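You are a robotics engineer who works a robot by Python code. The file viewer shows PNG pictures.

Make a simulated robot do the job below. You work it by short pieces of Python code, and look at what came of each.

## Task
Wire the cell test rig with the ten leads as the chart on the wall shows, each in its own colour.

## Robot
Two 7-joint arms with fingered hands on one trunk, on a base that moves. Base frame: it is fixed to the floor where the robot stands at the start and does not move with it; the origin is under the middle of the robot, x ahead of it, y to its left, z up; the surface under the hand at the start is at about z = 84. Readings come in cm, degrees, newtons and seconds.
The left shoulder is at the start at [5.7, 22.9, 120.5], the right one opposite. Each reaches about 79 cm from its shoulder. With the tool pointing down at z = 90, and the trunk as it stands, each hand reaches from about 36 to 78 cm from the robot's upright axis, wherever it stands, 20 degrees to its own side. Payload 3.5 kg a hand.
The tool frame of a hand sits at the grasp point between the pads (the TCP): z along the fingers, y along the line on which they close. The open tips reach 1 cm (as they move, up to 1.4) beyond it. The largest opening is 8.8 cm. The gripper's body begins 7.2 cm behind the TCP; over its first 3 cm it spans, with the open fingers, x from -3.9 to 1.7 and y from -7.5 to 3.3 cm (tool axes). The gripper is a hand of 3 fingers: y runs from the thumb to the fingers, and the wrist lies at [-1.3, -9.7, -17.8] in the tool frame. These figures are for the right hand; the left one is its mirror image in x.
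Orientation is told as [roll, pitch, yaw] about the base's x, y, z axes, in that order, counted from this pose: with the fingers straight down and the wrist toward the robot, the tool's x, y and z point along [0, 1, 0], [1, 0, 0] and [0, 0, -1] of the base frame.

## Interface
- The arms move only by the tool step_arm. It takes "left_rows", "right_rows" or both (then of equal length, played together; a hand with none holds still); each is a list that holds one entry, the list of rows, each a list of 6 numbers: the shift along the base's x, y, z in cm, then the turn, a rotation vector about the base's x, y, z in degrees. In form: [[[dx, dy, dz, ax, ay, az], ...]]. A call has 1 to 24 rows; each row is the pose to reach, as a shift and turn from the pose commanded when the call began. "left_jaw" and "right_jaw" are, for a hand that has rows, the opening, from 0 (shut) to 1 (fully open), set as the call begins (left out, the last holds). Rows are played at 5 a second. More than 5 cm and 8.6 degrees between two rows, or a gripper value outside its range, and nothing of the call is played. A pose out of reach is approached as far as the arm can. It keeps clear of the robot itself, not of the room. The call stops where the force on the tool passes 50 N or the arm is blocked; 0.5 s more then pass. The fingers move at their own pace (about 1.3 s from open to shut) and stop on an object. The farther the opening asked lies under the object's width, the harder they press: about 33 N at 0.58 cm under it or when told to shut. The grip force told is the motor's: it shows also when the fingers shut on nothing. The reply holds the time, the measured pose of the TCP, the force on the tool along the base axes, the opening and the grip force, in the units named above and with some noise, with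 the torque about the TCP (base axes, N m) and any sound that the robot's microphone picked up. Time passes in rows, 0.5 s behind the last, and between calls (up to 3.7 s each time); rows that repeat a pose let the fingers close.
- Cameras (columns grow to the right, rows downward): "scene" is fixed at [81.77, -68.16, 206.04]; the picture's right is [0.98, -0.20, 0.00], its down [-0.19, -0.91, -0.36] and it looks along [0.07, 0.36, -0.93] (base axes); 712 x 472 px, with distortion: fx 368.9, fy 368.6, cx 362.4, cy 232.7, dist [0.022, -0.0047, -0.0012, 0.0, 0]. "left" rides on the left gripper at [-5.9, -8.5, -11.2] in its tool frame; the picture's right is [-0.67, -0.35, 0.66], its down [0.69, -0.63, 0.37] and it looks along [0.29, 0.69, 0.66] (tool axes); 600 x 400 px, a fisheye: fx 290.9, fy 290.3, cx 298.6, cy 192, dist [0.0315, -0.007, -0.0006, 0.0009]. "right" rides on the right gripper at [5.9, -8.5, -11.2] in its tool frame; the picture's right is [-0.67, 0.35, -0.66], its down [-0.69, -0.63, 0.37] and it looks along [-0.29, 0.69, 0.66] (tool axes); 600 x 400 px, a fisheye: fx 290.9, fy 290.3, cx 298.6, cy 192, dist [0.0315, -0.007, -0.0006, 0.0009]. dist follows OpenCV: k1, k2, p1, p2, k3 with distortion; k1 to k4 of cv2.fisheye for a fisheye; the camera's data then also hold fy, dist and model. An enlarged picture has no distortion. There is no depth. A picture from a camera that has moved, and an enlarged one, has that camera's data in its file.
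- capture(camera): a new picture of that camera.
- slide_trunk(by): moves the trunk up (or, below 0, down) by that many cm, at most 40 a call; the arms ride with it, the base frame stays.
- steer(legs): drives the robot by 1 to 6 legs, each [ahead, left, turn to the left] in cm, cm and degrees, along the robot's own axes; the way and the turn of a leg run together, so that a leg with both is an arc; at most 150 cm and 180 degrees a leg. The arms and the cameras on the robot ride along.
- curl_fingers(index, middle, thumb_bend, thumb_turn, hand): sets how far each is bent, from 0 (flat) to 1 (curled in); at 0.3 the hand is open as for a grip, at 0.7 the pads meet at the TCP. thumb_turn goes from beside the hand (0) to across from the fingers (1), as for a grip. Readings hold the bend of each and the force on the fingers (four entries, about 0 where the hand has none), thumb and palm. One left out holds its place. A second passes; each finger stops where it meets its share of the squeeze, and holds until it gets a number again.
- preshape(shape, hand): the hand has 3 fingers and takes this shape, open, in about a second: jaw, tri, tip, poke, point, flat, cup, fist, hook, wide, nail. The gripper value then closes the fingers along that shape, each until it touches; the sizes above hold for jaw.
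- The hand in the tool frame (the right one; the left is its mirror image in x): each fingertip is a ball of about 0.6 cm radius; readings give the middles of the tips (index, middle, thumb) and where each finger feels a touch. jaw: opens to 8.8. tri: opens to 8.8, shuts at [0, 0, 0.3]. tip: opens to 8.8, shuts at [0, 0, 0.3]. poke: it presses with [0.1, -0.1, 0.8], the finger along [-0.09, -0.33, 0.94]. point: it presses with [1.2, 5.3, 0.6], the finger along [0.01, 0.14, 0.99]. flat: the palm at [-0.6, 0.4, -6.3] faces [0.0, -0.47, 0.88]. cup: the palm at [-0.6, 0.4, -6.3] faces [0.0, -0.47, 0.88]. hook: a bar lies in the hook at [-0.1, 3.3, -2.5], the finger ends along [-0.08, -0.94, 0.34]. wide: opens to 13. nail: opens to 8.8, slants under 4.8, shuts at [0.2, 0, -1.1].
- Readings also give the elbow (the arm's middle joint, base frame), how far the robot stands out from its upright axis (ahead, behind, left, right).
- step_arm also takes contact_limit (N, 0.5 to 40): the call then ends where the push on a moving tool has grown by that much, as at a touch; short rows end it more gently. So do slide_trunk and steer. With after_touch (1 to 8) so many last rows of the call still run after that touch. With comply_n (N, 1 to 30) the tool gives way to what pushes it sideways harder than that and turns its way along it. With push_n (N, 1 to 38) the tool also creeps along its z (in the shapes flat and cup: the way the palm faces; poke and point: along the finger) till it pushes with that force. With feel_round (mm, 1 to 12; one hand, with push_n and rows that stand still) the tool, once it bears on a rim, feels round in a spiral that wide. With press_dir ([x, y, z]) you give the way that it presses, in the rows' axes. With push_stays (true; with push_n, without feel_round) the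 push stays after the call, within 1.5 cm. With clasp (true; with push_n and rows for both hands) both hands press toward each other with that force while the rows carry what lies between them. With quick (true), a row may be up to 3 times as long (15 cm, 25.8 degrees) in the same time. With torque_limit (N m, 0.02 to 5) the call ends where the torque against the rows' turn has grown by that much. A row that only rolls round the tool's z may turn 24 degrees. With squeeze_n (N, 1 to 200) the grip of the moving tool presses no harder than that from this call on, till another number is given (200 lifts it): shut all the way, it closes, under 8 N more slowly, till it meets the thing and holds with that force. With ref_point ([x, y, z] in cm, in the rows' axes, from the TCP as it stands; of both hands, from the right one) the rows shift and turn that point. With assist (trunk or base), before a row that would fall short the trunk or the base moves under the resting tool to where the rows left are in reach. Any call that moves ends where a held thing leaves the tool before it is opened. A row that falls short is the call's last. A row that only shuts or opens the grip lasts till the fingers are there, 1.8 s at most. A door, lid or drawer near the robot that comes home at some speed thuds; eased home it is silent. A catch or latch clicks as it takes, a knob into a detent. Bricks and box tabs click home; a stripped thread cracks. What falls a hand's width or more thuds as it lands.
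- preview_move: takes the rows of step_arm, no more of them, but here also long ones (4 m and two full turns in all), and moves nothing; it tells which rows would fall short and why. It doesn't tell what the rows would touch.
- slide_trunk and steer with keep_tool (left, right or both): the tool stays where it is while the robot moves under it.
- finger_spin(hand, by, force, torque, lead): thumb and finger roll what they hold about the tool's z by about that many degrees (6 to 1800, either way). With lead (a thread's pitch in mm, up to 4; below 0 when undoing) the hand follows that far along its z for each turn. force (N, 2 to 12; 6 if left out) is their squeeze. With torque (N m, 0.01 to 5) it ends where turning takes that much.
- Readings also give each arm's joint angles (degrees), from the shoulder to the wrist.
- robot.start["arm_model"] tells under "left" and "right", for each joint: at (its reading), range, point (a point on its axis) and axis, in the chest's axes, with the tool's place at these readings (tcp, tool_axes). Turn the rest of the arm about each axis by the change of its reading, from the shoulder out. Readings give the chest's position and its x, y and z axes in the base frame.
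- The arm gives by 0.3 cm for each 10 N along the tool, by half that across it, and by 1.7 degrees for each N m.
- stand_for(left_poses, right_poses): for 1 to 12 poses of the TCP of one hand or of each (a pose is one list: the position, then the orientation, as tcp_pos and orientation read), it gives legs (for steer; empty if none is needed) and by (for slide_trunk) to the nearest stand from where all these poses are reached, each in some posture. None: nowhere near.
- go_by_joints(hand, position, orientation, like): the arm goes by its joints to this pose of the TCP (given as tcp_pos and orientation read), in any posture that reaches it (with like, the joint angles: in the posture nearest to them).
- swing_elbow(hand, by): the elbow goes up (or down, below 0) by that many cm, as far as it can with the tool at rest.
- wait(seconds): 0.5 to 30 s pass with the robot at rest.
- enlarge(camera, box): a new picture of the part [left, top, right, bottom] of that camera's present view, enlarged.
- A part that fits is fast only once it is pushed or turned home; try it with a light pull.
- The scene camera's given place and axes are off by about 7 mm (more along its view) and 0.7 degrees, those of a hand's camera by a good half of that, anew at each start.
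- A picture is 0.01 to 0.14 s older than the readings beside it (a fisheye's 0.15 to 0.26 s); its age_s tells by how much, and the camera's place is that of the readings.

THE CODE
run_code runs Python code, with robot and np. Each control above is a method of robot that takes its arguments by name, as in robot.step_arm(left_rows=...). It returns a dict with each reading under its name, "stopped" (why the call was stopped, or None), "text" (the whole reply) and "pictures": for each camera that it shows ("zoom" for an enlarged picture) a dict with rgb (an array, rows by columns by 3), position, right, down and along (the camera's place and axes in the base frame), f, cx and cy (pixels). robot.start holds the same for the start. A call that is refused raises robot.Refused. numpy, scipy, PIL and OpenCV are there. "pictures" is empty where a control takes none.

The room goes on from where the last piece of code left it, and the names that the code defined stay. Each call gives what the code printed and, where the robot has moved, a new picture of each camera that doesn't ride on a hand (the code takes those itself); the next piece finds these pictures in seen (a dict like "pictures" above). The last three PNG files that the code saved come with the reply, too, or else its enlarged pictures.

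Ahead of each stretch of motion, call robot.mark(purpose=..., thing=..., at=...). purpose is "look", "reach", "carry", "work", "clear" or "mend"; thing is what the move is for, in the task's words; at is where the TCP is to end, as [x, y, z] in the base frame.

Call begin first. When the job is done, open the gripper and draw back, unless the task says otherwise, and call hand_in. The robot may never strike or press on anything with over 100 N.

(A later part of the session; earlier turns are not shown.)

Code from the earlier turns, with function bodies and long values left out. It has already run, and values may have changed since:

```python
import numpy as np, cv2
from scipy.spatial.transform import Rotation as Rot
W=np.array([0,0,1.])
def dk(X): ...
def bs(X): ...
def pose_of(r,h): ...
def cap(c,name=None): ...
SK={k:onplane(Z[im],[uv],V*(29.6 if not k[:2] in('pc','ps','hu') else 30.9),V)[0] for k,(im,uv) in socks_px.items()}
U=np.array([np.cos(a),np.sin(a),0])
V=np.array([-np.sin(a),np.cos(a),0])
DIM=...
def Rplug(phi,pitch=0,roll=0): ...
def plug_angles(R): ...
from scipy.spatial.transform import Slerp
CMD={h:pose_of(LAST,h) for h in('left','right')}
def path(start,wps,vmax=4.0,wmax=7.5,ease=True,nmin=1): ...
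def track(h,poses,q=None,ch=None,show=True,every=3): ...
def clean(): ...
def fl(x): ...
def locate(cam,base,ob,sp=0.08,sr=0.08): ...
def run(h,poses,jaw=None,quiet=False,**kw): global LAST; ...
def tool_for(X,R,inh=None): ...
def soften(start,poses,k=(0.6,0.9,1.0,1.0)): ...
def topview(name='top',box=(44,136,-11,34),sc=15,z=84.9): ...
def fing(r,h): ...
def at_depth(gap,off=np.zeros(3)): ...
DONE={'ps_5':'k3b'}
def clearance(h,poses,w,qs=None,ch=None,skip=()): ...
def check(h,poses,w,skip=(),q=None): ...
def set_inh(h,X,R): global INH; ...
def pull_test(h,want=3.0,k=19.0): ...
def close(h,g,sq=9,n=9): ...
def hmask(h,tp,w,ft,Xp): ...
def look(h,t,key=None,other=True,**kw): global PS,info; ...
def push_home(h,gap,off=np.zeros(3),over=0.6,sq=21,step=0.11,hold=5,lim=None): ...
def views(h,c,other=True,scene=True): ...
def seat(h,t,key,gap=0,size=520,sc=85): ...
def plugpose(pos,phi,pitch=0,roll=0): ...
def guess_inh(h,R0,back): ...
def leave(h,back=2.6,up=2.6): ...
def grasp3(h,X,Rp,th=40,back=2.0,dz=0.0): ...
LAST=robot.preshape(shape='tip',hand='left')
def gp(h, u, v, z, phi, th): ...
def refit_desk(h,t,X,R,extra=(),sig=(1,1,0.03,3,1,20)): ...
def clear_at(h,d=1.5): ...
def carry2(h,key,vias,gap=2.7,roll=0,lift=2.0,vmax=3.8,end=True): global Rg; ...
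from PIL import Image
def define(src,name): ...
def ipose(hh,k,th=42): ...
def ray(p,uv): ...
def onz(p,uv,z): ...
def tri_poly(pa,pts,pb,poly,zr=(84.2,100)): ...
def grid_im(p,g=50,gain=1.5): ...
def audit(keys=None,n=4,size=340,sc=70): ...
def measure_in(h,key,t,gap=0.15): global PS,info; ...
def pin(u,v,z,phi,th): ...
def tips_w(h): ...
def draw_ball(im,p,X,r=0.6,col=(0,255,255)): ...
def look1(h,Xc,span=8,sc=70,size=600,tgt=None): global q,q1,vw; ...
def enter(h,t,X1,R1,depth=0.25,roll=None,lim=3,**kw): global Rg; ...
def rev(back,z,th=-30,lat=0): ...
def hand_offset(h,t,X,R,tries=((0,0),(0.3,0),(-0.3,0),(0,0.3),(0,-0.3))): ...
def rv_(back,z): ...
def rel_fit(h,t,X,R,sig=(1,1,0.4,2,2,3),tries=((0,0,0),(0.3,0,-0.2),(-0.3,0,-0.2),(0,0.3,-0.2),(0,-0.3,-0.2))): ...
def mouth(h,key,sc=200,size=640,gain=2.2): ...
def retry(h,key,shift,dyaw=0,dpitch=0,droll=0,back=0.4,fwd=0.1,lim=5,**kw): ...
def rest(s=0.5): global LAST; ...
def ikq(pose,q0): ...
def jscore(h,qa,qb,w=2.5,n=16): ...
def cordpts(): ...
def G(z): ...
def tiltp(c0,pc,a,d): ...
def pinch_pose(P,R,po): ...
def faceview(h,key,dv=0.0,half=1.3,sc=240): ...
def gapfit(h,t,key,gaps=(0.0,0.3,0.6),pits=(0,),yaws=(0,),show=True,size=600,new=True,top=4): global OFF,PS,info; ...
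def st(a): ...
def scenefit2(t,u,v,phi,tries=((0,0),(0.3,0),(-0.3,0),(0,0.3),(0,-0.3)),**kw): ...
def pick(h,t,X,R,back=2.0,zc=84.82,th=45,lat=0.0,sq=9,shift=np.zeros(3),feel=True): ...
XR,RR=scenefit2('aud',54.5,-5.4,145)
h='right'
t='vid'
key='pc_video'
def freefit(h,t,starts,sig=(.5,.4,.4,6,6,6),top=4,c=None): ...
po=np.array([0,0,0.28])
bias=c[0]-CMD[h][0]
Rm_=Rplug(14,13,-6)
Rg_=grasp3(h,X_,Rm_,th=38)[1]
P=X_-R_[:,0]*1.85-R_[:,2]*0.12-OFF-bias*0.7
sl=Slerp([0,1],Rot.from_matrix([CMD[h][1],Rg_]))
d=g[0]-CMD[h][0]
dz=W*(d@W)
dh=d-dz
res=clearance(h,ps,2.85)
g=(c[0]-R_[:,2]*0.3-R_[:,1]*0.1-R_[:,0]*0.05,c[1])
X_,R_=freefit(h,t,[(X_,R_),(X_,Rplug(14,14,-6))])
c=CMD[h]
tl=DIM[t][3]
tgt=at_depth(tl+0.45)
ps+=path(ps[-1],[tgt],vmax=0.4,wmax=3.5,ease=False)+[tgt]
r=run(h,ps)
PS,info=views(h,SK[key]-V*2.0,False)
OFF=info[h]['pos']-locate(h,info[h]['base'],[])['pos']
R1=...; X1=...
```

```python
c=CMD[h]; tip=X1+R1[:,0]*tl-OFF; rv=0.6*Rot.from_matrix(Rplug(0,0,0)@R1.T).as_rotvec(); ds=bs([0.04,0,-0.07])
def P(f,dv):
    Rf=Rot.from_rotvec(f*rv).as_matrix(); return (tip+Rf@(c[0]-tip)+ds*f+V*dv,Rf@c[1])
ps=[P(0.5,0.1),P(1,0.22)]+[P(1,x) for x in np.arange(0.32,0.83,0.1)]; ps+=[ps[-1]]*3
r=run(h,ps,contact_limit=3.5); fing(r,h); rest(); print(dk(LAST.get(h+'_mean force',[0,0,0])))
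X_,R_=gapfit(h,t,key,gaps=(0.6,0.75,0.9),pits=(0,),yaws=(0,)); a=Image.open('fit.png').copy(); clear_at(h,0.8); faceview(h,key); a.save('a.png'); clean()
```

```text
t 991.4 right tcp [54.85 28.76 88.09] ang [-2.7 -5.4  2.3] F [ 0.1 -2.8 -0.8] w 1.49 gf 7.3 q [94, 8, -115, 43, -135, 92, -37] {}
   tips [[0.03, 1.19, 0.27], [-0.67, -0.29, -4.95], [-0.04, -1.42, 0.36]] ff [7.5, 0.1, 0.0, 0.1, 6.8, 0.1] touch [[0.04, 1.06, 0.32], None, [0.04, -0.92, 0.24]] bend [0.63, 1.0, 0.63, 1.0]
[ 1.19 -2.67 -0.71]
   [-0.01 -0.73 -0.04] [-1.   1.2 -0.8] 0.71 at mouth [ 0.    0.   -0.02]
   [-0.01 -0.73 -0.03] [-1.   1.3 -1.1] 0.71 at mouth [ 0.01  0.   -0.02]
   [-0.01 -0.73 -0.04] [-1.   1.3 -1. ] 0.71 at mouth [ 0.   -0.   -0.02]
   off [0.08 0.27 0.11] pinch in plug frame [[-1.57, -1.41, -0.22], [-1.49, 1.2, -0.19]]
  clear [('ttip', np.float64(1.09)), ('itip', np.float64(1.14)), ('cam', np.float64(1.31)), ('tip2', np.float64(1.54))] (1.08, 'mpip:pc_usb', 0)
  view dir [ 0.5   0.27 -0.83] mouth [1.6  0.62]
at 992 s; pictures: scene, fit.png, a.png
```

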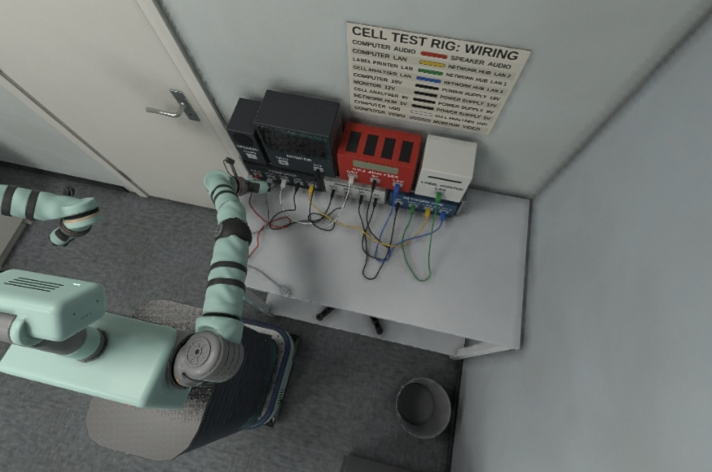

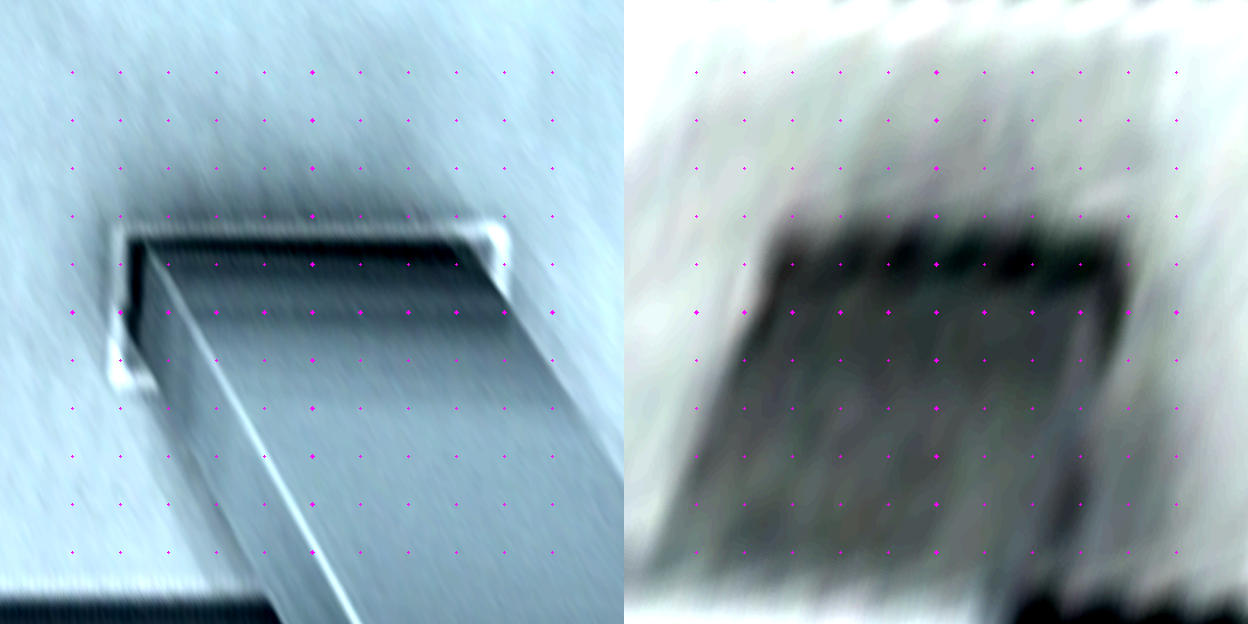

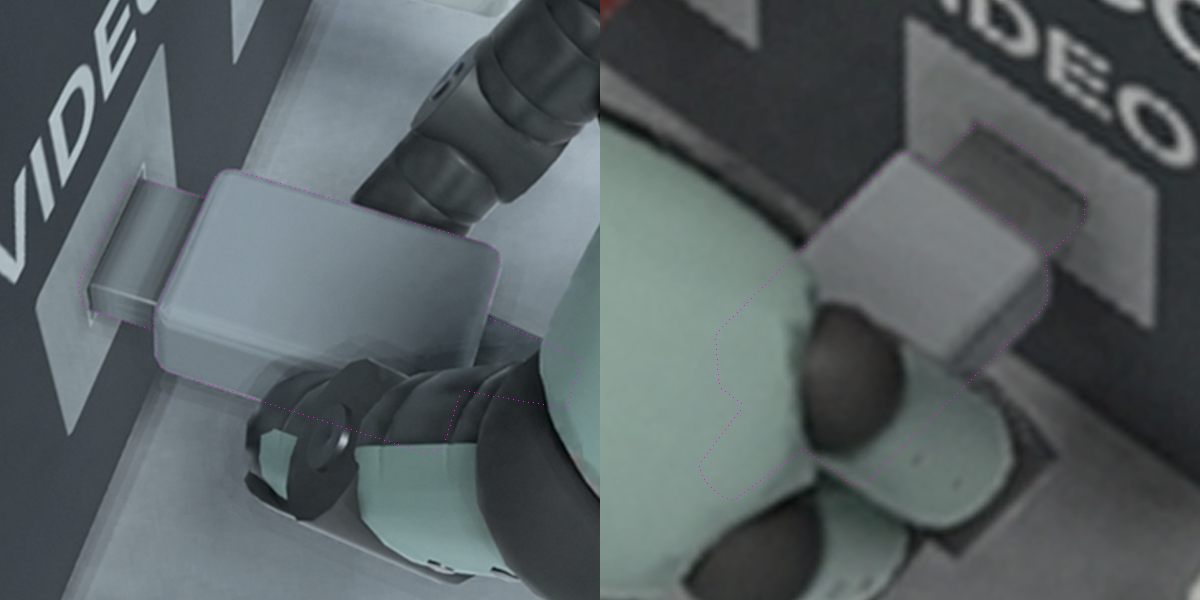

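```python
c0=CMD[h]; ps=[(c0[0]+V*x+U*0.04*min(1,x/0.3),c0[1]) for x in np.arange(0.06,0.7,0.08)]; ps+=[ps[-1]]*2
r=run(h,ps,jaw=0,squeeze_n=13); fing(r,h); print(dk(r.get(h+'_mean force',[0,0,0])),r.get('heard'))
if not r['stopped']: CMD[h]=ps[-1]
X_,R_=gapfit(h,t,key,gaps=(0.1,0.35,0.6),pits=(0,),yaws=(0,))
```

```text
t 994.0 right tcp [54.87 29.17 88.13] ang [-2.5 -5.4  2.3] F [  1.1 -10.4  -0.5] w 1.41 gf 13.0 q [94, 6, -114, 39, -134, 91, -39] {}
   tips [[0.03, 1.19, 0.27], [-0.67, -0.29, -4.95], [-0.09, -1.4, 0.27]] ff [13.4, 0.0, 0.1, 0.1, 12.6, 0.1] touch [[0.02, 0.99, 0.38], None, [-0.17, -1.01, 0.28]] bend [0.63, 1.0, 0.64, 1.0]
[ 1.78 -9.47  0.32] None
   [-0.   -0.46 -0.03] [ 1.   1.5 -1.2] 0.64 at mouth [-0.01  0.   -0.01]
   [-0.   -0.46 -0.02] [ 0.9  1.7 -1.7] 0.62 at mouth [-0.01  0.   -0.  ]
   [ 0.01  0.01 -0.02] [-0.1  0.5 -0.2] 0.55 at mouth [ 0.01 -0.   -0.02]
   off [ 0.13  0.17 -0.03] pinch in plug frame [[-1.58, -1.41, -0.33], [-1.52, 1.18, -0.24]]
at 994 s; pictures: scene, fit.png
```

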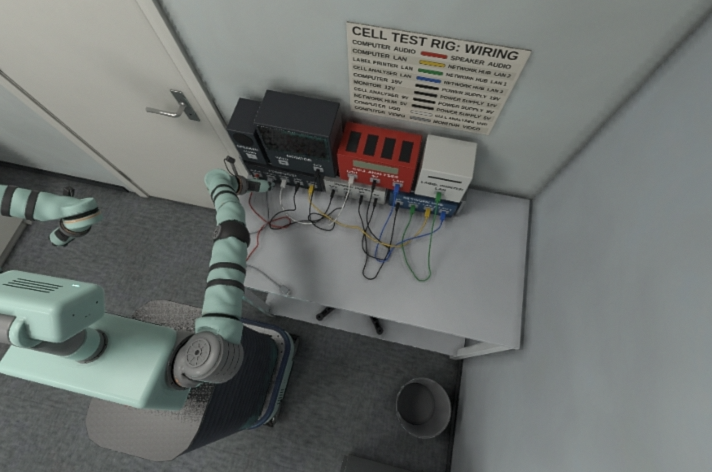

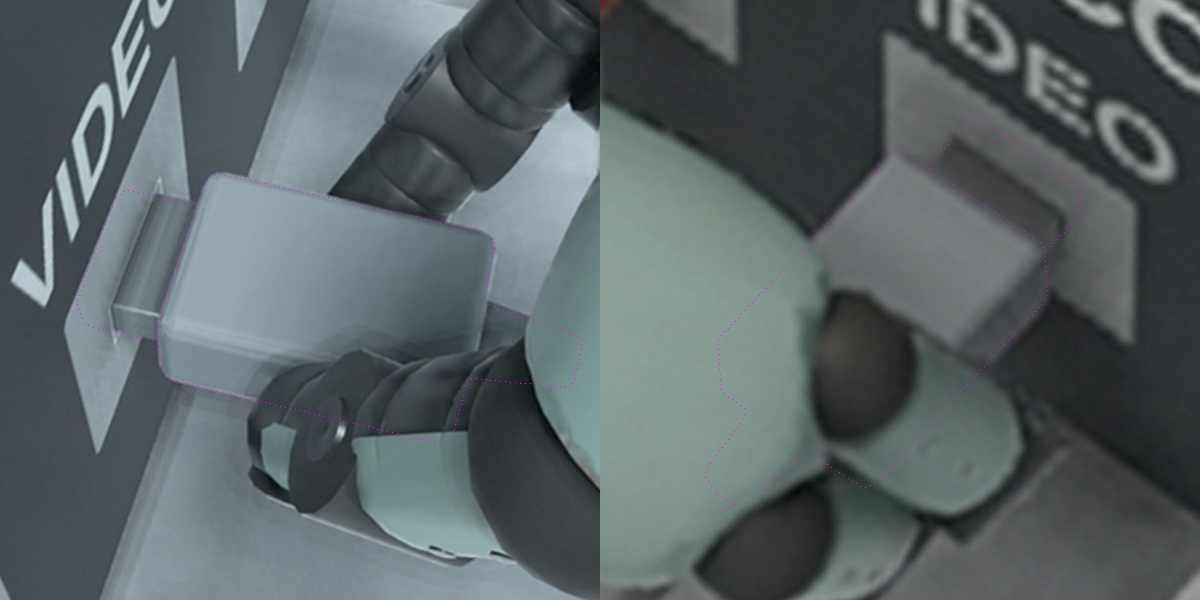

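```python
r=push_home(h,0.46,off=W*0.04+U*0.03,over=0.33,sq=20,hold=3,step=0.09); print(r.get('heard'))
X_,R_=gapfit(h,t,key,gaps=(0.0,0.25,0.45),pits=(0,),yaws=(0,))
```

```text
t 997.3 right tcp [54.91 29.75 88.21] ang [-2.6 -5.4  2.4] F [  0.4 -15.9  -0.1] w 1.31 gf 20.2 q [92, 4, -114, 33, -134, 90, -42] {'heard': 'snap'}
   tips [[0.03, 1.19, 0.27], [-0.67, -0.29, -4.95], [-0.01, -1.33, 0.2]] ff [19.8, 0.0, 0.0, 0.1, 19.5, 0.0] touch [[-0.01, 1.07, 0.33], None, [0.04, -0.81, 0.16]] bend [0.63, 1.0, 0.64, 1.0]
   mean [  0.31 -15.4    0.53]
snap
   [-0.02 -0.11  0.05] [-0.1  0.1 -0.6] 0.76 at mouth [-0.02  0.    0.05]
   [-0.04 -0.08  0.05] [ 0.6  1.  -1.2] 0.74 at mouth [-0.04 -0.    0.06]
   [-0.01 -0.    0.  ] [ 0.1  0.1 -1.4] 0.74 at mouth [-0.01 -0.    0.  ]
   off [-0.02  0.19 -0.06] pinch in plug frame [[-1.3, -1.36, -0.38], [-1.26, 1.16, -0.22]]
at 997 s; pictures: scene, fit.png
```

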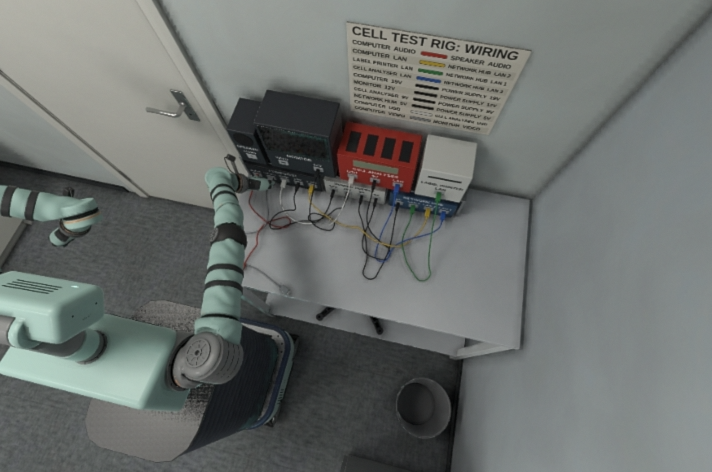

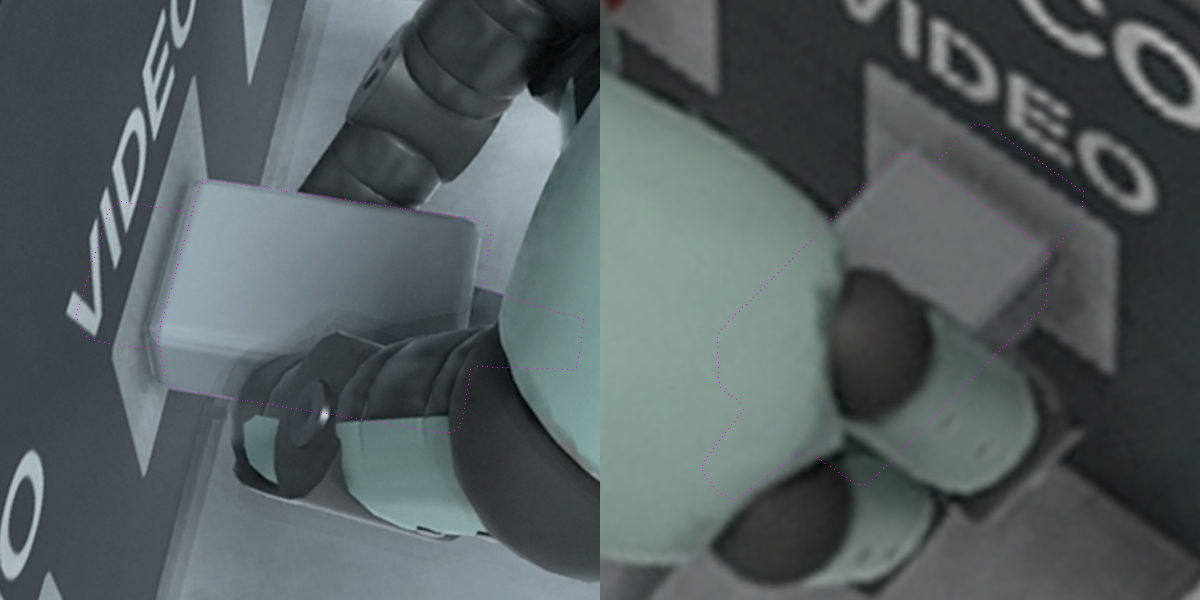

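```python
r=pull_test(h,want=2.5,k=18); seat(h,t,key); DONE['pc_video']='gb'
XR2,RR2=XR,RR
g=grasp3(h,XR,Rplug(plug_angles(RR)[0]),th=47,back=2.0); ap=(g[0]-RR[:,0]*0.5+W*2.8,g[1])
lv=leave(h)
ps=soften(CMD[h],lv+path(lv[-1],[gp(h,55,13,98,335,40),gp(h,57,2,98,265,43),gp(h,57,-3,94,190,46),ap],vmax=3.8))
check(h,ps,2.6,skip=('pc_video',)); tr=track(h,ps,every=4); clean()
```

```text
t 998.8 right tcp [54.9  29.42 88.16] ang [-2.4 -5.3  2.1] F [-2.4  1.2 -0.5] w 1.25 gf 20.2 q [94, 7, -115, 40, -135, 91, -38] {}
   pull 0.99 [-2.94  0.93 -1.1 ]
  cam 173 0.97 [-0.27 -0.08  0.14  0.03 -0.11 -0.05]
  check 39 rows {'dev': (1.43, 'ttip', 0), 'desk': (3.34, 'mpip', 37), 'wall': (15.03, 'ttip', 0), 'plugs': (0.56, 'idip:pc_usb', 0), 'cords': (10.68, 'wrist', 32), 'arm': (11.11, 'wrist', 10)} | ik ok True [ 67.  66. -94. 109. -38.  35. 133.] | every row is in reach
0 True [  94.    7. -116.   40. -133.   90.  -38.] elb [ 62.  -2. 115.] wr [ 46.  18. 102.]
4 True [ 104.   15. -119.   63. -130.   93.  -27.] elb [ 64.  -1. 122.] wr [ 46.  15. 106.]
8 True [ 119.   15. -120.   85. -119.  114.   -8.] elb [ 61.  -3. 129.] wr [ 41.   6. 111.]
12 True [ 118.   11. -121.   79. -105.  126.    3.] elb [ 60.  -3. 128.] wr [ 40.   7. 111.]
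16 True [ 113.   15. -120.   73.  -93.  134.   17.] elb [ 62.  -2. 127.] wr [ 42.  11. 110.]
20 True [ 105.   24. -112.   72.  -82.  132.   41.] elb [ 68.  -1. 124.] wr [ 48.  14. 110.]
24 True [  94.   37. -101.   79.  -70.  116.   74.] elb [ 76.  -1. 120.] wr [ 56.  15. 108.]
28 True [ 82.  50. -91.  89. -60.  91. 103.] elb [ 84.  -4. 117.] wr [ 64.  13. 106.]
32 True [ 70.  61. -87. 102. -51.  60. 126.] elb [ 90.  -9. 115.] wr [ 70.   7. 102.]
36 True [ 66.  66. -91. 108. -41.  36. 135.] elb [ 92. -11. 115.] wr [72.  2. 99.]
38 True [ 67.  66. -94. 109. -38.  35. 133.] elb [ 92. -11. 115.] wr [72.  2. 99.]
at 999 s; pictures: scene, fit.png
```

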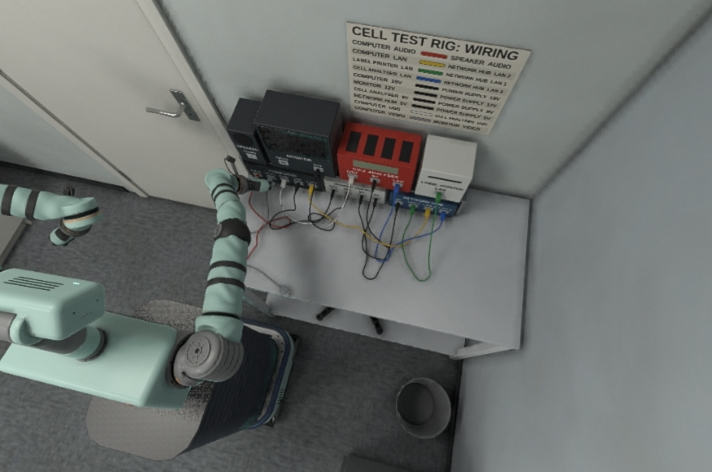

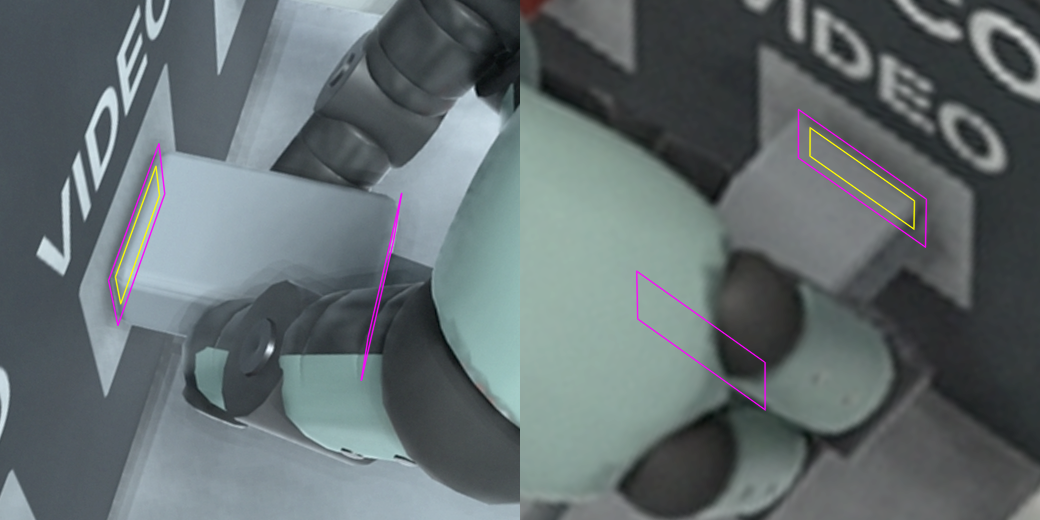

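```python
ps[:5]=[(p_[0]-U*0.08,p_[1]) for p_ in ps[:5]]
robot.mark(purpose='clear',thing='grey plug in COMPUTER VIDEO',at=fl(ps[15][0]))
r=run(h,ps[:16],jaw=2.75,squeeze_n=8)
t='aud'; key='spk_audio'
if not r['stopped']:
    X0,R0,p1=refit_desk(h,t,XR,RR); print(dk(X0-XR))
    robot.mark(purpose='reach',thing='red lead, free plug',at=fl(g[0]))
    r=run(h,ps[16:],jaw=2.0); rest()
    Xh,Rh=rel_fit(h,t,XR,RR,sig=(1,1,0.15,2,2,3)); look1(h,XR-RR[:,0]*1.5,span=8,sc=70); topview('tv',(42,95,-12,34),20)
```

```text
t 1003.3 right tcp [56.22  4.58 98.24] ang [-73.6   2.3  -0.9] F [ 0.   0.1 -0.2] w 2.77 gf 0.1 q [109, 16, -110, 74, -113, 146, 9] {}
  scene fit [54.41 -5.14 84.71] [147.7   0.1   3.1] 0.13
[-0.11  0.37 -0.02]
t 1008.7 right tcp [56.05 -3.22 87.87] ang [144.5   7.4  -0. ] F [-0.6 -0.1 -0.4] w 2.0 gf 0.1 q [35, 57, -50, 108, -85, 60, 154] {}
  plug [55.01 -5.15 84.53] [145.8  -0.3   3.1] q 0.18 tips in plug frame [[-2.03, -1.7, 3.25], [-2.07, 1.62, 3.08]]
at 1009 s; pictures: scene, off.png, fit.png, tv.png
```

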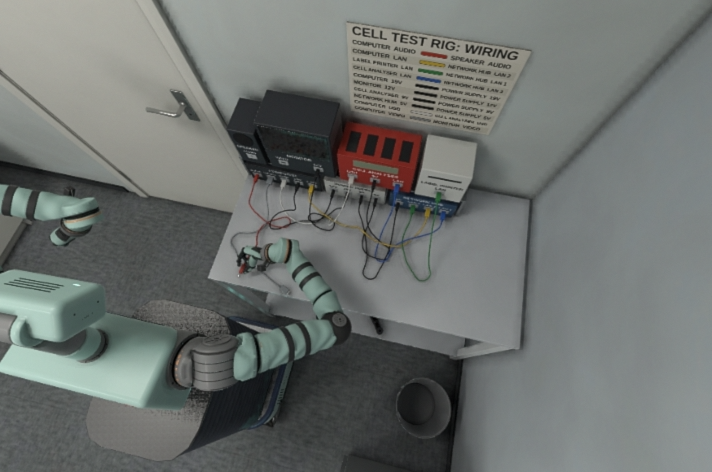

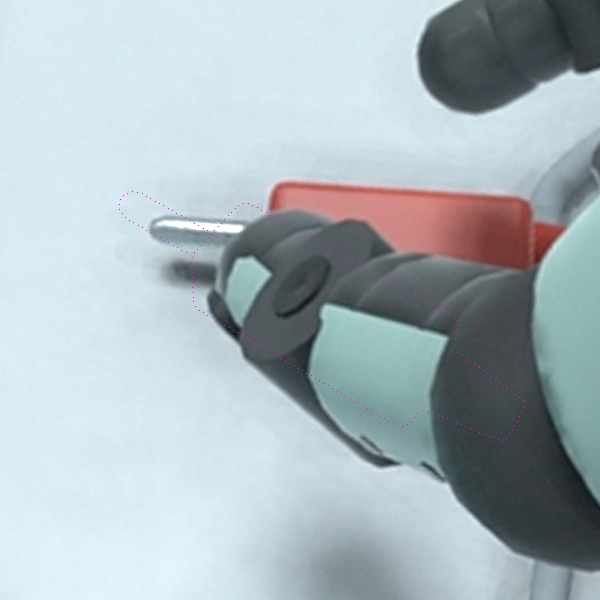

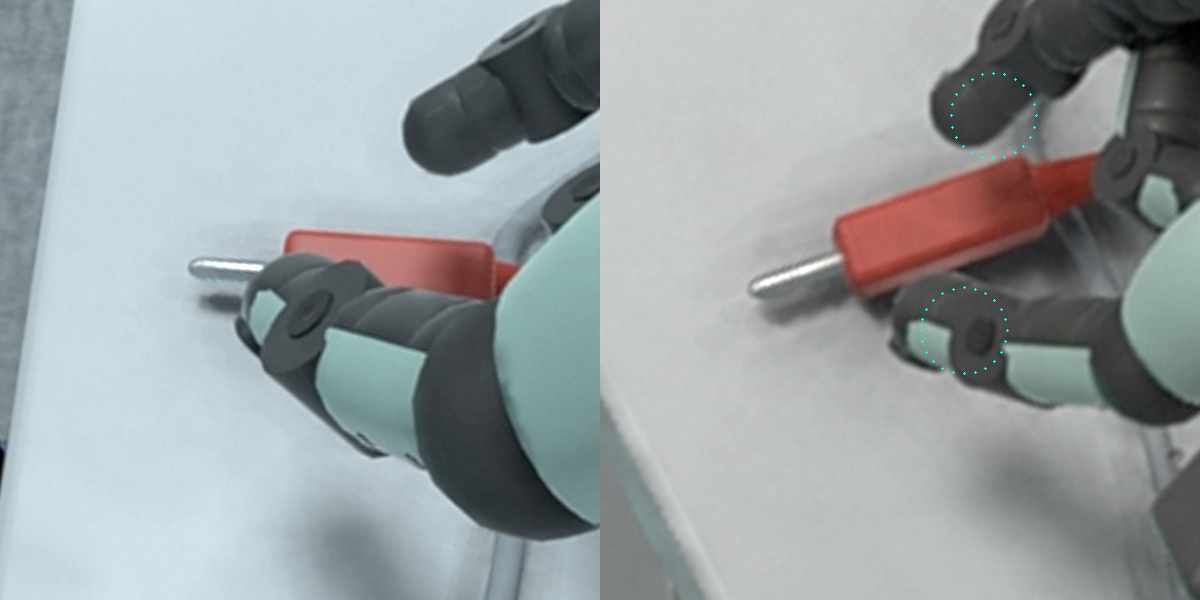

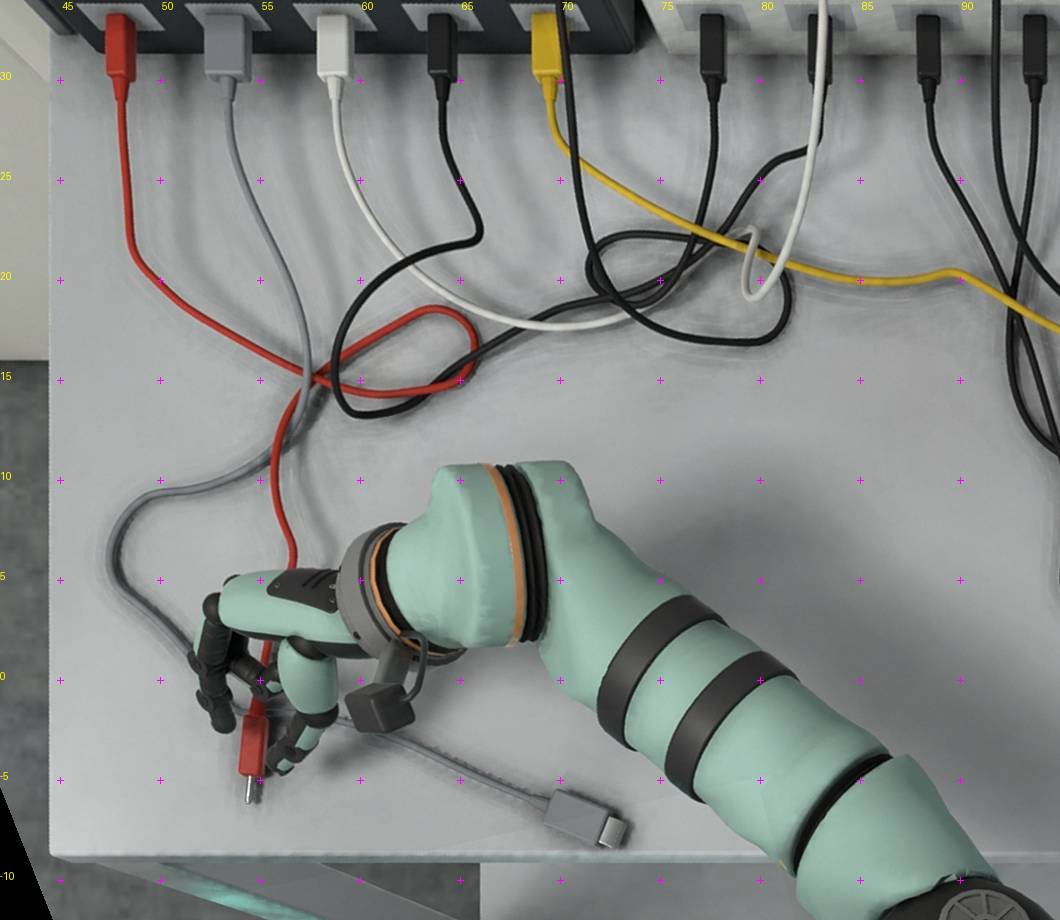

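```python
ft=np.array(LAST[h+'_fingertips']); mk=hmask(h,pose_of(LAST,h),LAST[h+'_gripper_width'],ft,XR-W*3)
XR,RR=scenefit2('aud',54.55,-4.7,176,mask=mk); a=Image.open('fit.png').copy()
Xh,Rh=rel_fit(h,t,XR,RR,sig=(1,1,0.15,2,2,3))
```

```text
scene fit [54.52 -4.75 84.73] [175.7  -0.   -5.2] 0.56 
  plug [54.97 -4.51 84.7 ] [175.8  -0.1  -5. ] q 0.86 tips in plug frame [[-2.06, -0.79, 2.94], [-0.43, 2.09, 3.2]]
at 1009 s; pictures: fit.png, off.png
```

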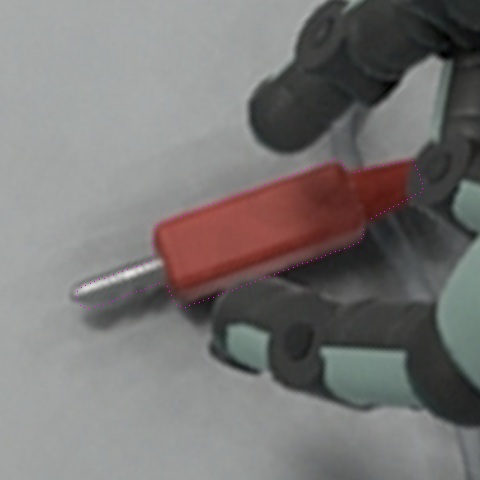

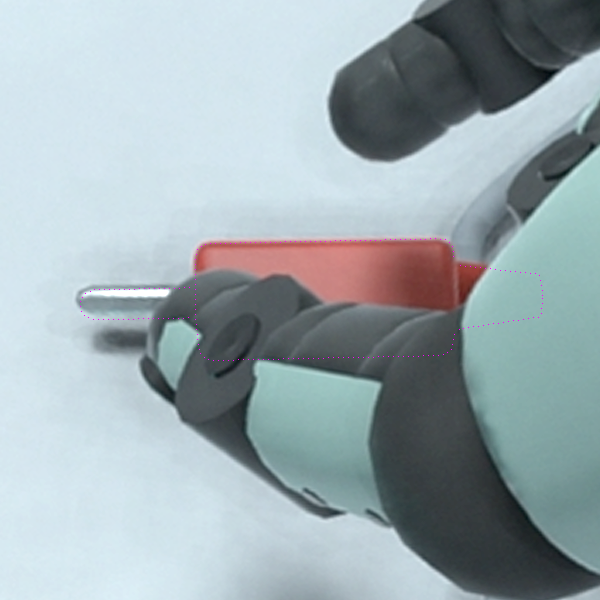

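```python
Xg=Xh*0.85+XR*0.15; Xg[2]=84.73
Rf=Rplug(plug_angles(Rh)[0],0,0); c=pose_of(LAST,h); po=c[1].T@(tips_w(h).mean(0)-c[0]); po[1]=0; bias=c[0]-CMD[h][0]
Rg_=grasp3(h,Xg,Rf,th=47)[1]; P=Xg-Rf[:,0]*1.85; P[2]=85.1; g=(P-Rg_@po-bias*0.7,Rg_)
ps=path(CMD[h],[(g[0]+W*1.5,Rg_)],vmax=1.0,wmax=6.5,ease=False)+[(g[0]+W*x,Rg_) for x in(1.0,0.6,0.3,0.1,0,0)]
r=run(h,ps); rest(); print(tips_w(h)[:,2])
Xh,Rh=rel_fit(h,t,Xg,Rplug(176,-3),sig=(1,1,0.2,2,4,3)); look1(h,XR-RR[:,0]*1.5,span=8,sc=90)
```

```text
t 1011.6 right tcp [55.04 -2.42 85.3 ] ang [175.6   7.1  -0.2] F [ 0.9 -0.1  0.3] w 2.0 gf 0.0 q [53, 44, -64, 85, -84, 88, 119] {}
[85.13 85.12]
  plug [54.64 -4.58 84.49] [175.4   0.5  -0.6] q 0.77 tips in plug frame [[-1.96, -1.44, 0.65], [-2.09, 1.88, 0.67]]
at 1012 s; pictures: scene, off.png, fit.png
```

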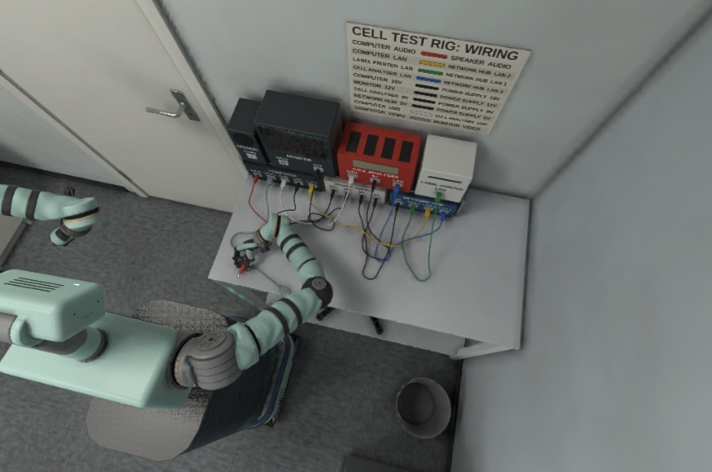

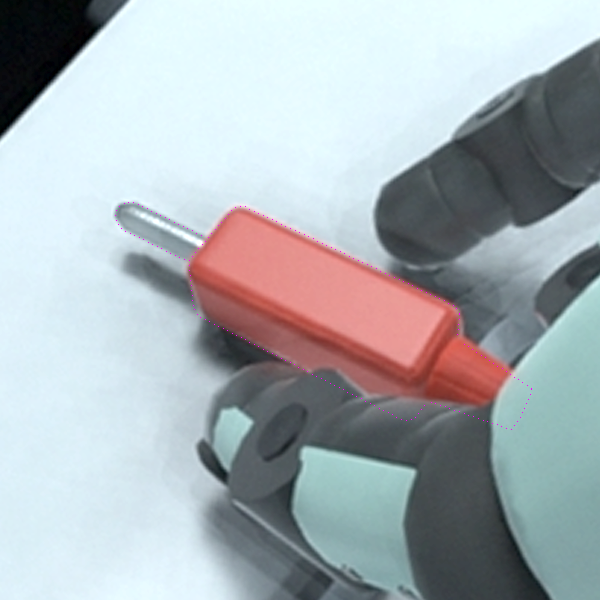

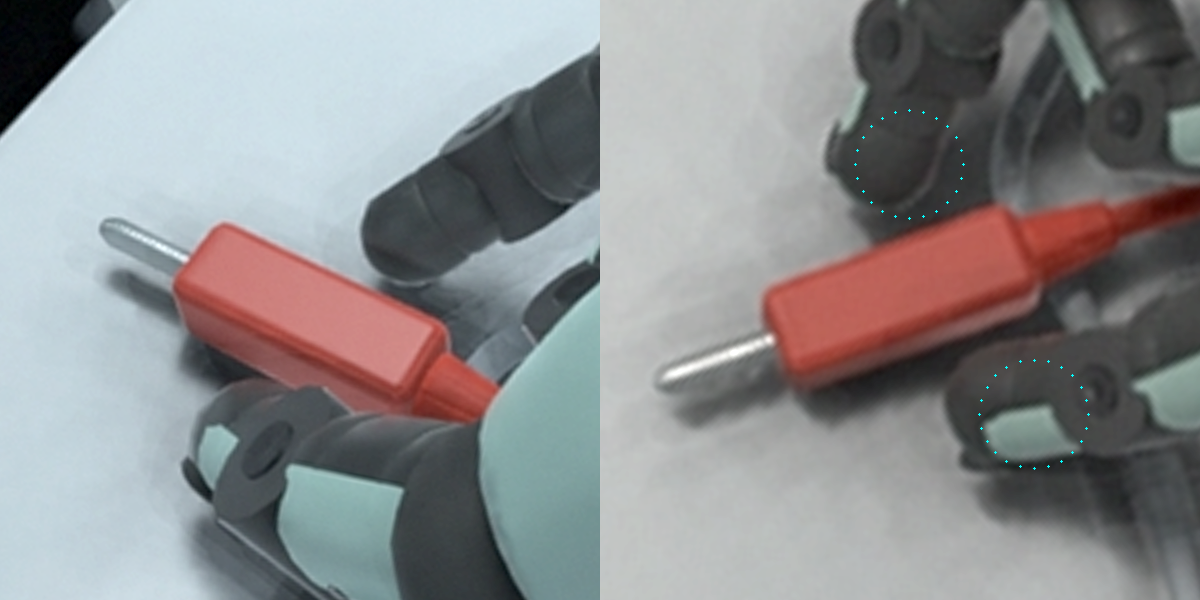

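```python
c=CMD[h]; d=-Rf[:,1]*0.15+Rf[:,0]*0.08
r=run(h,[(c[0]+d*min(1,x/0.2)-W*x,c[1]) for x in np.arange(0.1,0.7,0.07)],contact_limit=1.5); print(tips_w(h)[:,2])
r=close(h,CMD[h],sq=8,n=9); print(dk(r.get(h+'_mean force',[0,0,0])))
Xh,Rh=rel_fit(h,t,Xh,Rplug(176,-2),sig=(1,1,0.2,3,4,4))
```

```text
t 1013.6 right tcp [54.81 -2.41 84.99] ang [175.8   7.   -0.3] F [0.3 1.  0.8] w 2.01 gf 0.1 q [53, 43, -64, 85, -84, 88, 119] {}
  !! stopped/off stopped in row 5 (right hand): the force on the tool changed by as much as was asked; the commanded pose now lies on the row's line, as far along as the tool got 0.56 0.3
[84.82 84.81]
t 1015.8 right tcp [54.83 -2.43 85.02] ang [175.7   7.   -0.3] F [-0.5  0.9  0.2] w 0.81 gf 4.1 q [53, 43, -64, 85, -84, 88, 119] {}
   tips [[0.09, 0.87, 0.36], [-0.74, -0.32, -4.53], [-0.05, -1.12, 0.27]] ff [3.1, 0.1, 0.0, 0.0, 3.1, 0.0] touch [[0.15, 0.54, 0.35], None, [0.13, -0.65, 0.21]] bend [0.66, 0.97, 0.66, 1.0]
[-0.1  -0.04  0.32]
  plug [54.7  -4.67 84.63] [178.2  -1.1  -0.2] q 0.62 tips in plug frame [[-1.97, -0.82, 0.17], [-2.04, 1.17, 0.13]]
at 1016 s; pictures: scene, off.png
```

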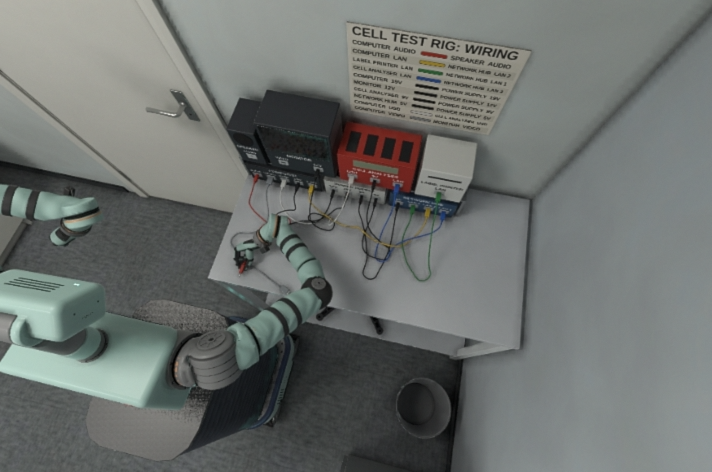

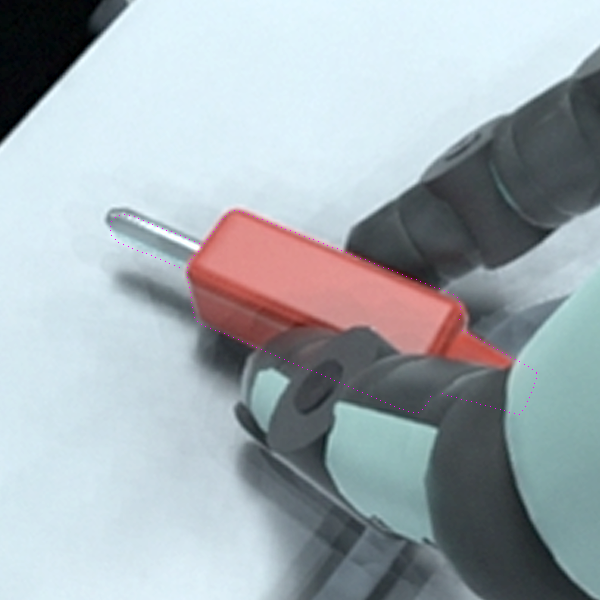

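```python
r=close(h,CMD[h],sq=9.5,n=4)
ft=np.array(r[h+'_fingertips'])
if 1.6<ft[0][1]-ft[2][1]<2.3 and abs(ft[0][0]-ft[2][0])<0.4:
    INH=guess_inh(h,Rplug(177,0,0),2.0)
    ps=carry2(h,key,[((55,-7,90),188),((56.5,-7,95),222)],end=False,vmax=1.8)
    Rg=Rplug(0,0,0)
    ps2=soften(ps[-1],path(ps[-1],[plugpose((57,-2,99.5),275),plugpose((54.5,8,102),328),plugpose((51.5,18,102),353),tool_for(SK[key]-V*3.1,Rg)+(2,)],vmax=3.4))
    if check(h,ps+ps2,0.9):
        robot.mark(purpose='carry',thing='red plug to SPEAKER AUDIO',at=fl(ps2[-1][0]))
        r=run(h,ps,contact_limit=2.5); fing(r,h); rest(); print(dk(LAST.get(h+'_mean force',[0,0,0])))
        topview('tv',(42,95,-12,34),18); Image.fromarray(cap(h)['rgb']).save('hc.png'); clean()
```

```text
t 1016.7 right tcp [54.83 -2.43 85.02] ang [175.7   7.   -0.3] F [-0.3 -0.3  0.5] w 0.87 gf 4.1 q [53, 43, -64, 85, -84, 88, 119] {}
   tips [[0.09, 0.87, 0.36], [-0.65, -0.3, -4.59], [0.05, -0.93, 0.24]] ff [4.1, 0.0, 0.0, 0.1, 4.0, 0.1] touch [[0.06, 0.55, 0.34], None, [0.1, -0.61, 0.25]] bend [0.66, 0.98, 0.66, 1.0]
  check 39 rows {'dev': (4.48, 'ttip', 38), 'desk': (0.61, 'mpip', 0), 'wall': (18.08, 'ttip', 38), 'plugs': (11.33, 'ttip:pc_audio', 37), 'cords': (7.74, 'wrist', 0), 'arm': (5.17, 'wrist', 27)} | ik ok True [ 117.   10. -125.   66. -128.   96.  -21.] | every row is in reach
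t 1022.9 right tcp [54.93 -5.62 95.15] ang [-139.4    7.1   -0.3] F [-0.6  0.6  0.8] w 0.87 gf 4.5 q [77, 36, -79, 87, -88, 121, 90] {}
   tips [[0.09, 0.87, 0.36], [-0.65, -0.3, -4.59], [0.05, -0.93, 0.24]] ff [3.9, 0.0, 0.0, 0.0, 4.2, 0.0] touch [[0.11, 0.45, 0.27], None, [0.07, -0.66, 0.2]] bend [0.66, 0.98, 0.66, 1.0]
[ 0.11  0.28 -0.15]
at 1023 s; pictures: scene, tv.png, hc.png
```

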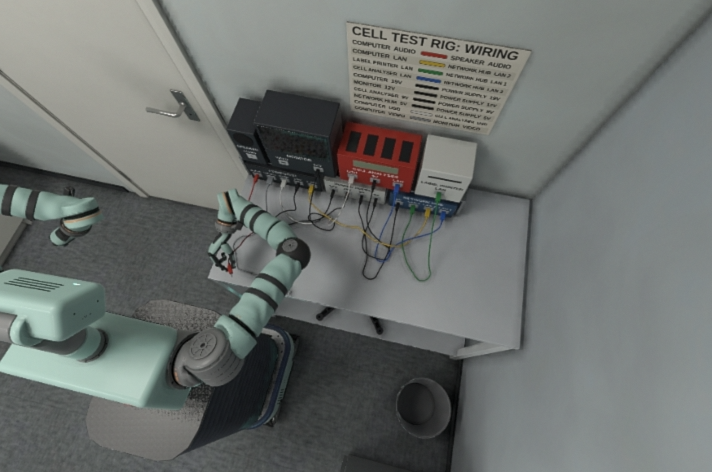

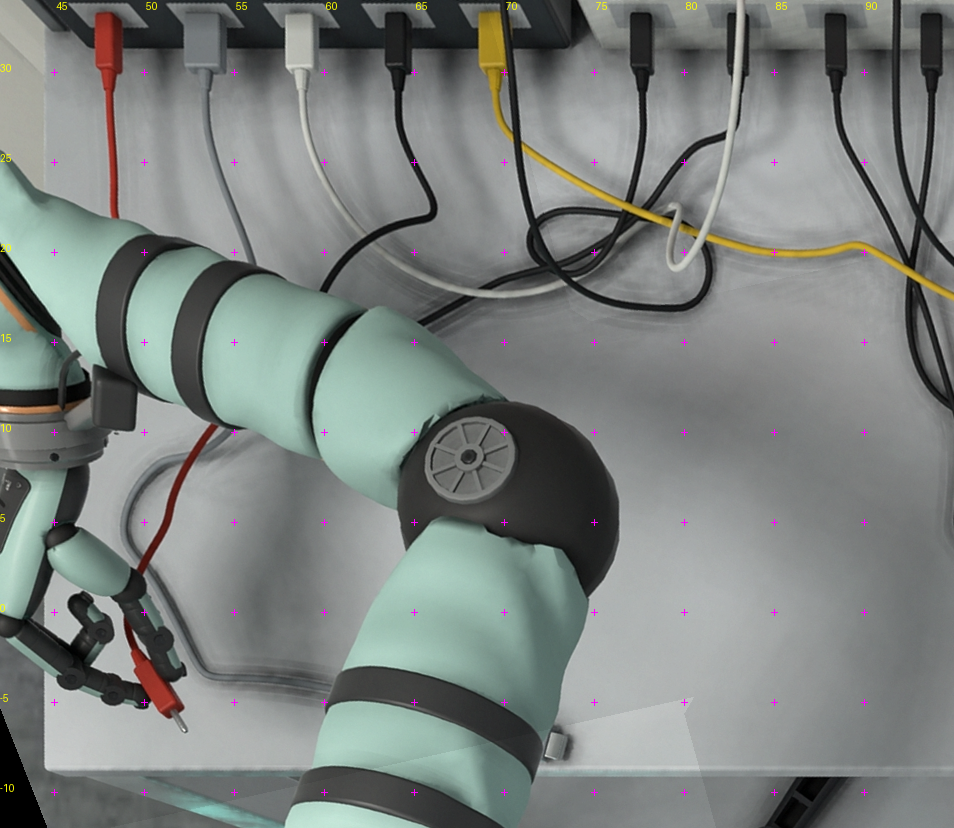

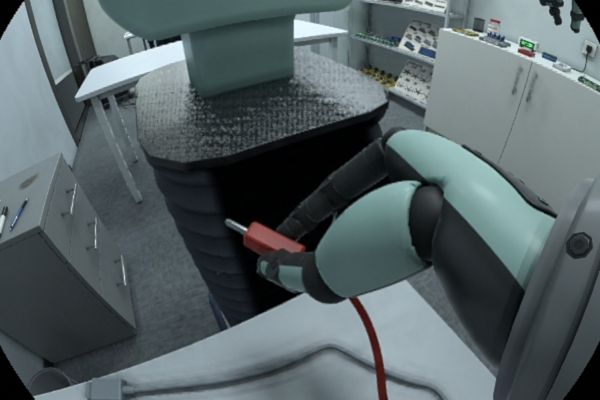

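```python
r=run(h,ps2); fing(r,h); rest(); print(dk(LAST.get(h+'_mean force',[0,0,0])))
X1,R1=look(h,t,key,other=False,pit=(-8,0,8,16,24)); clean()
```

```text
t 1026.5 right tcp [ 53.91   2.67 101.94] ang [-47.5   7.   -0.4] F [-0.2  0.2  0.3] w 0.48 gf 4.1 q [122, 12, -113, 91, -111, 136, 9] {}
t 1029.4 right tcp [ 51.11  25.94 100.86] ang [-1.4  7.  -0.1] F [ 0.1  1.2 -0.6] w 0.26 gf 4.0 q [116, 12, -122, 68, -132, 99, -22] {}
   tips [[0.03, 0.63, 0.34], [-0.71, -0.27, -4.72], [0.09, -0.84, 0.34]] ff [3.5, 0.0, 0.1, 0.1, 3.6, 0.1] touch [[0.09, 0.69, 0.4], None, [0.08, -0.41, 0.3]] bend [0.67, 0.99, 0.68, 1.0]
[-0.18 -0.17 -0.46]
  cams {'right': (120, 0.8, np.float64(0.28))}
  cand 0.49 [-0.26 -3.64  0.71] [ 9.  25.5 -3.7] q 0.46 pinch [-1.6   0.04 -0.01] 
  cand 0.33 [-0.25 -3.75  0.62] [13.3 13.3 -4.2] q 0.33 pinch [-1.43  0.16 -0.28] 
  cand 0.3 [-0.12 -3.98  0.79] [ 6.1 30.9 -2. ] q 0.38 pinch [-1.34  0.08 -0.1 ]
at 1030 s; pictures: scene, fit.png
```

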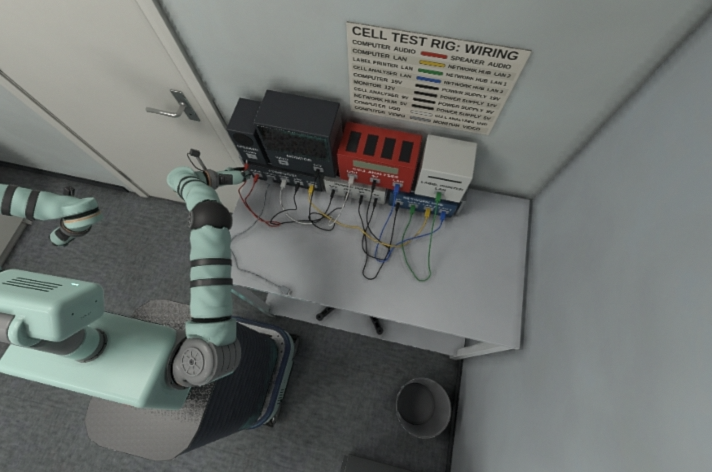

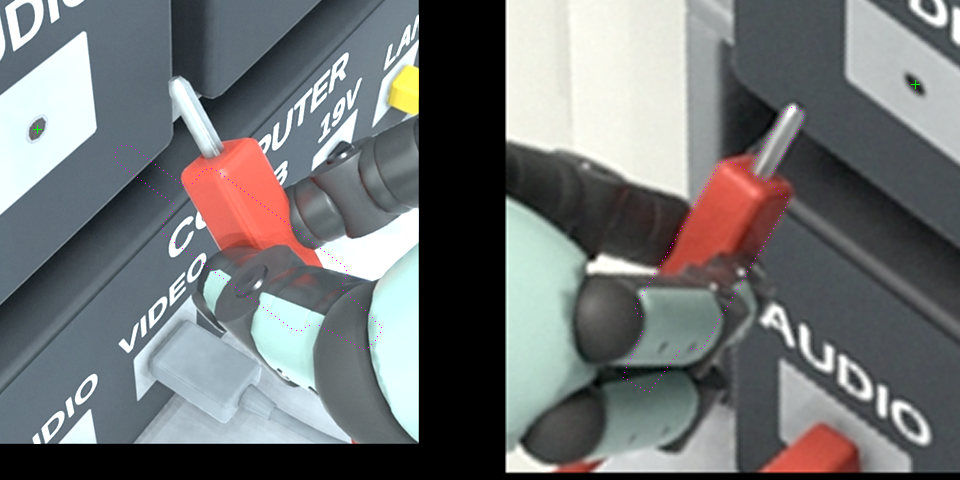

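```python
OFF=info[h]['pos']-locate(h,info[h]['base'],[])['pos']; pc=tips_w(h).mean(0)+OFF
st_=[]
for pi_ in(40,50,60):
    for ya in(-12,0,12):
        for bk in(1.7,2.1):
            R_=Rplug(ya,pi_); st_.append((pc+R_[:,0]*bk-R_[:,2]*0.2,R_))
X1,R1=freefit(h,t,st_,sig=(.5,.4,.4,10,8,8),top=6)
```

```text
[ 0.15 -3.99  1.63] [-5.3 51.4  5.3] 0.91 tip [ 0.23 -3.15  2.69]
   [ 0.15 -3.99  1.63] [-5.2 51.6  5.2] 0.91 tip [ 0.23 -3.15  2.69]
   [ 0.15 -3.99  1.63] [-5.4 51.4  5.3] 0.9 tip [ 0.23 -3.15  2.69]
   [ 0.15 -3.99  1.63] [-5.2 51.6  5.2] 0.9 tip [ 0.23 -3.15  2.69]
   [ 0.15 -3.99  1.63] [-5.1 51.7  6.6] 0.89 tip [ 0.22 -3.16  2.69]
   [ 0.15 -3.99  1.63] [-5.1 51.7  6.6] 0.89 tip [ 0.22 -3.16  2.69]
   off [0.05 0.22 0.17] tips [[-1.86, -0.7, -0.14], [-1.87, 0.77, -0.21]]
at 1030 s; pictures: fit.png
```

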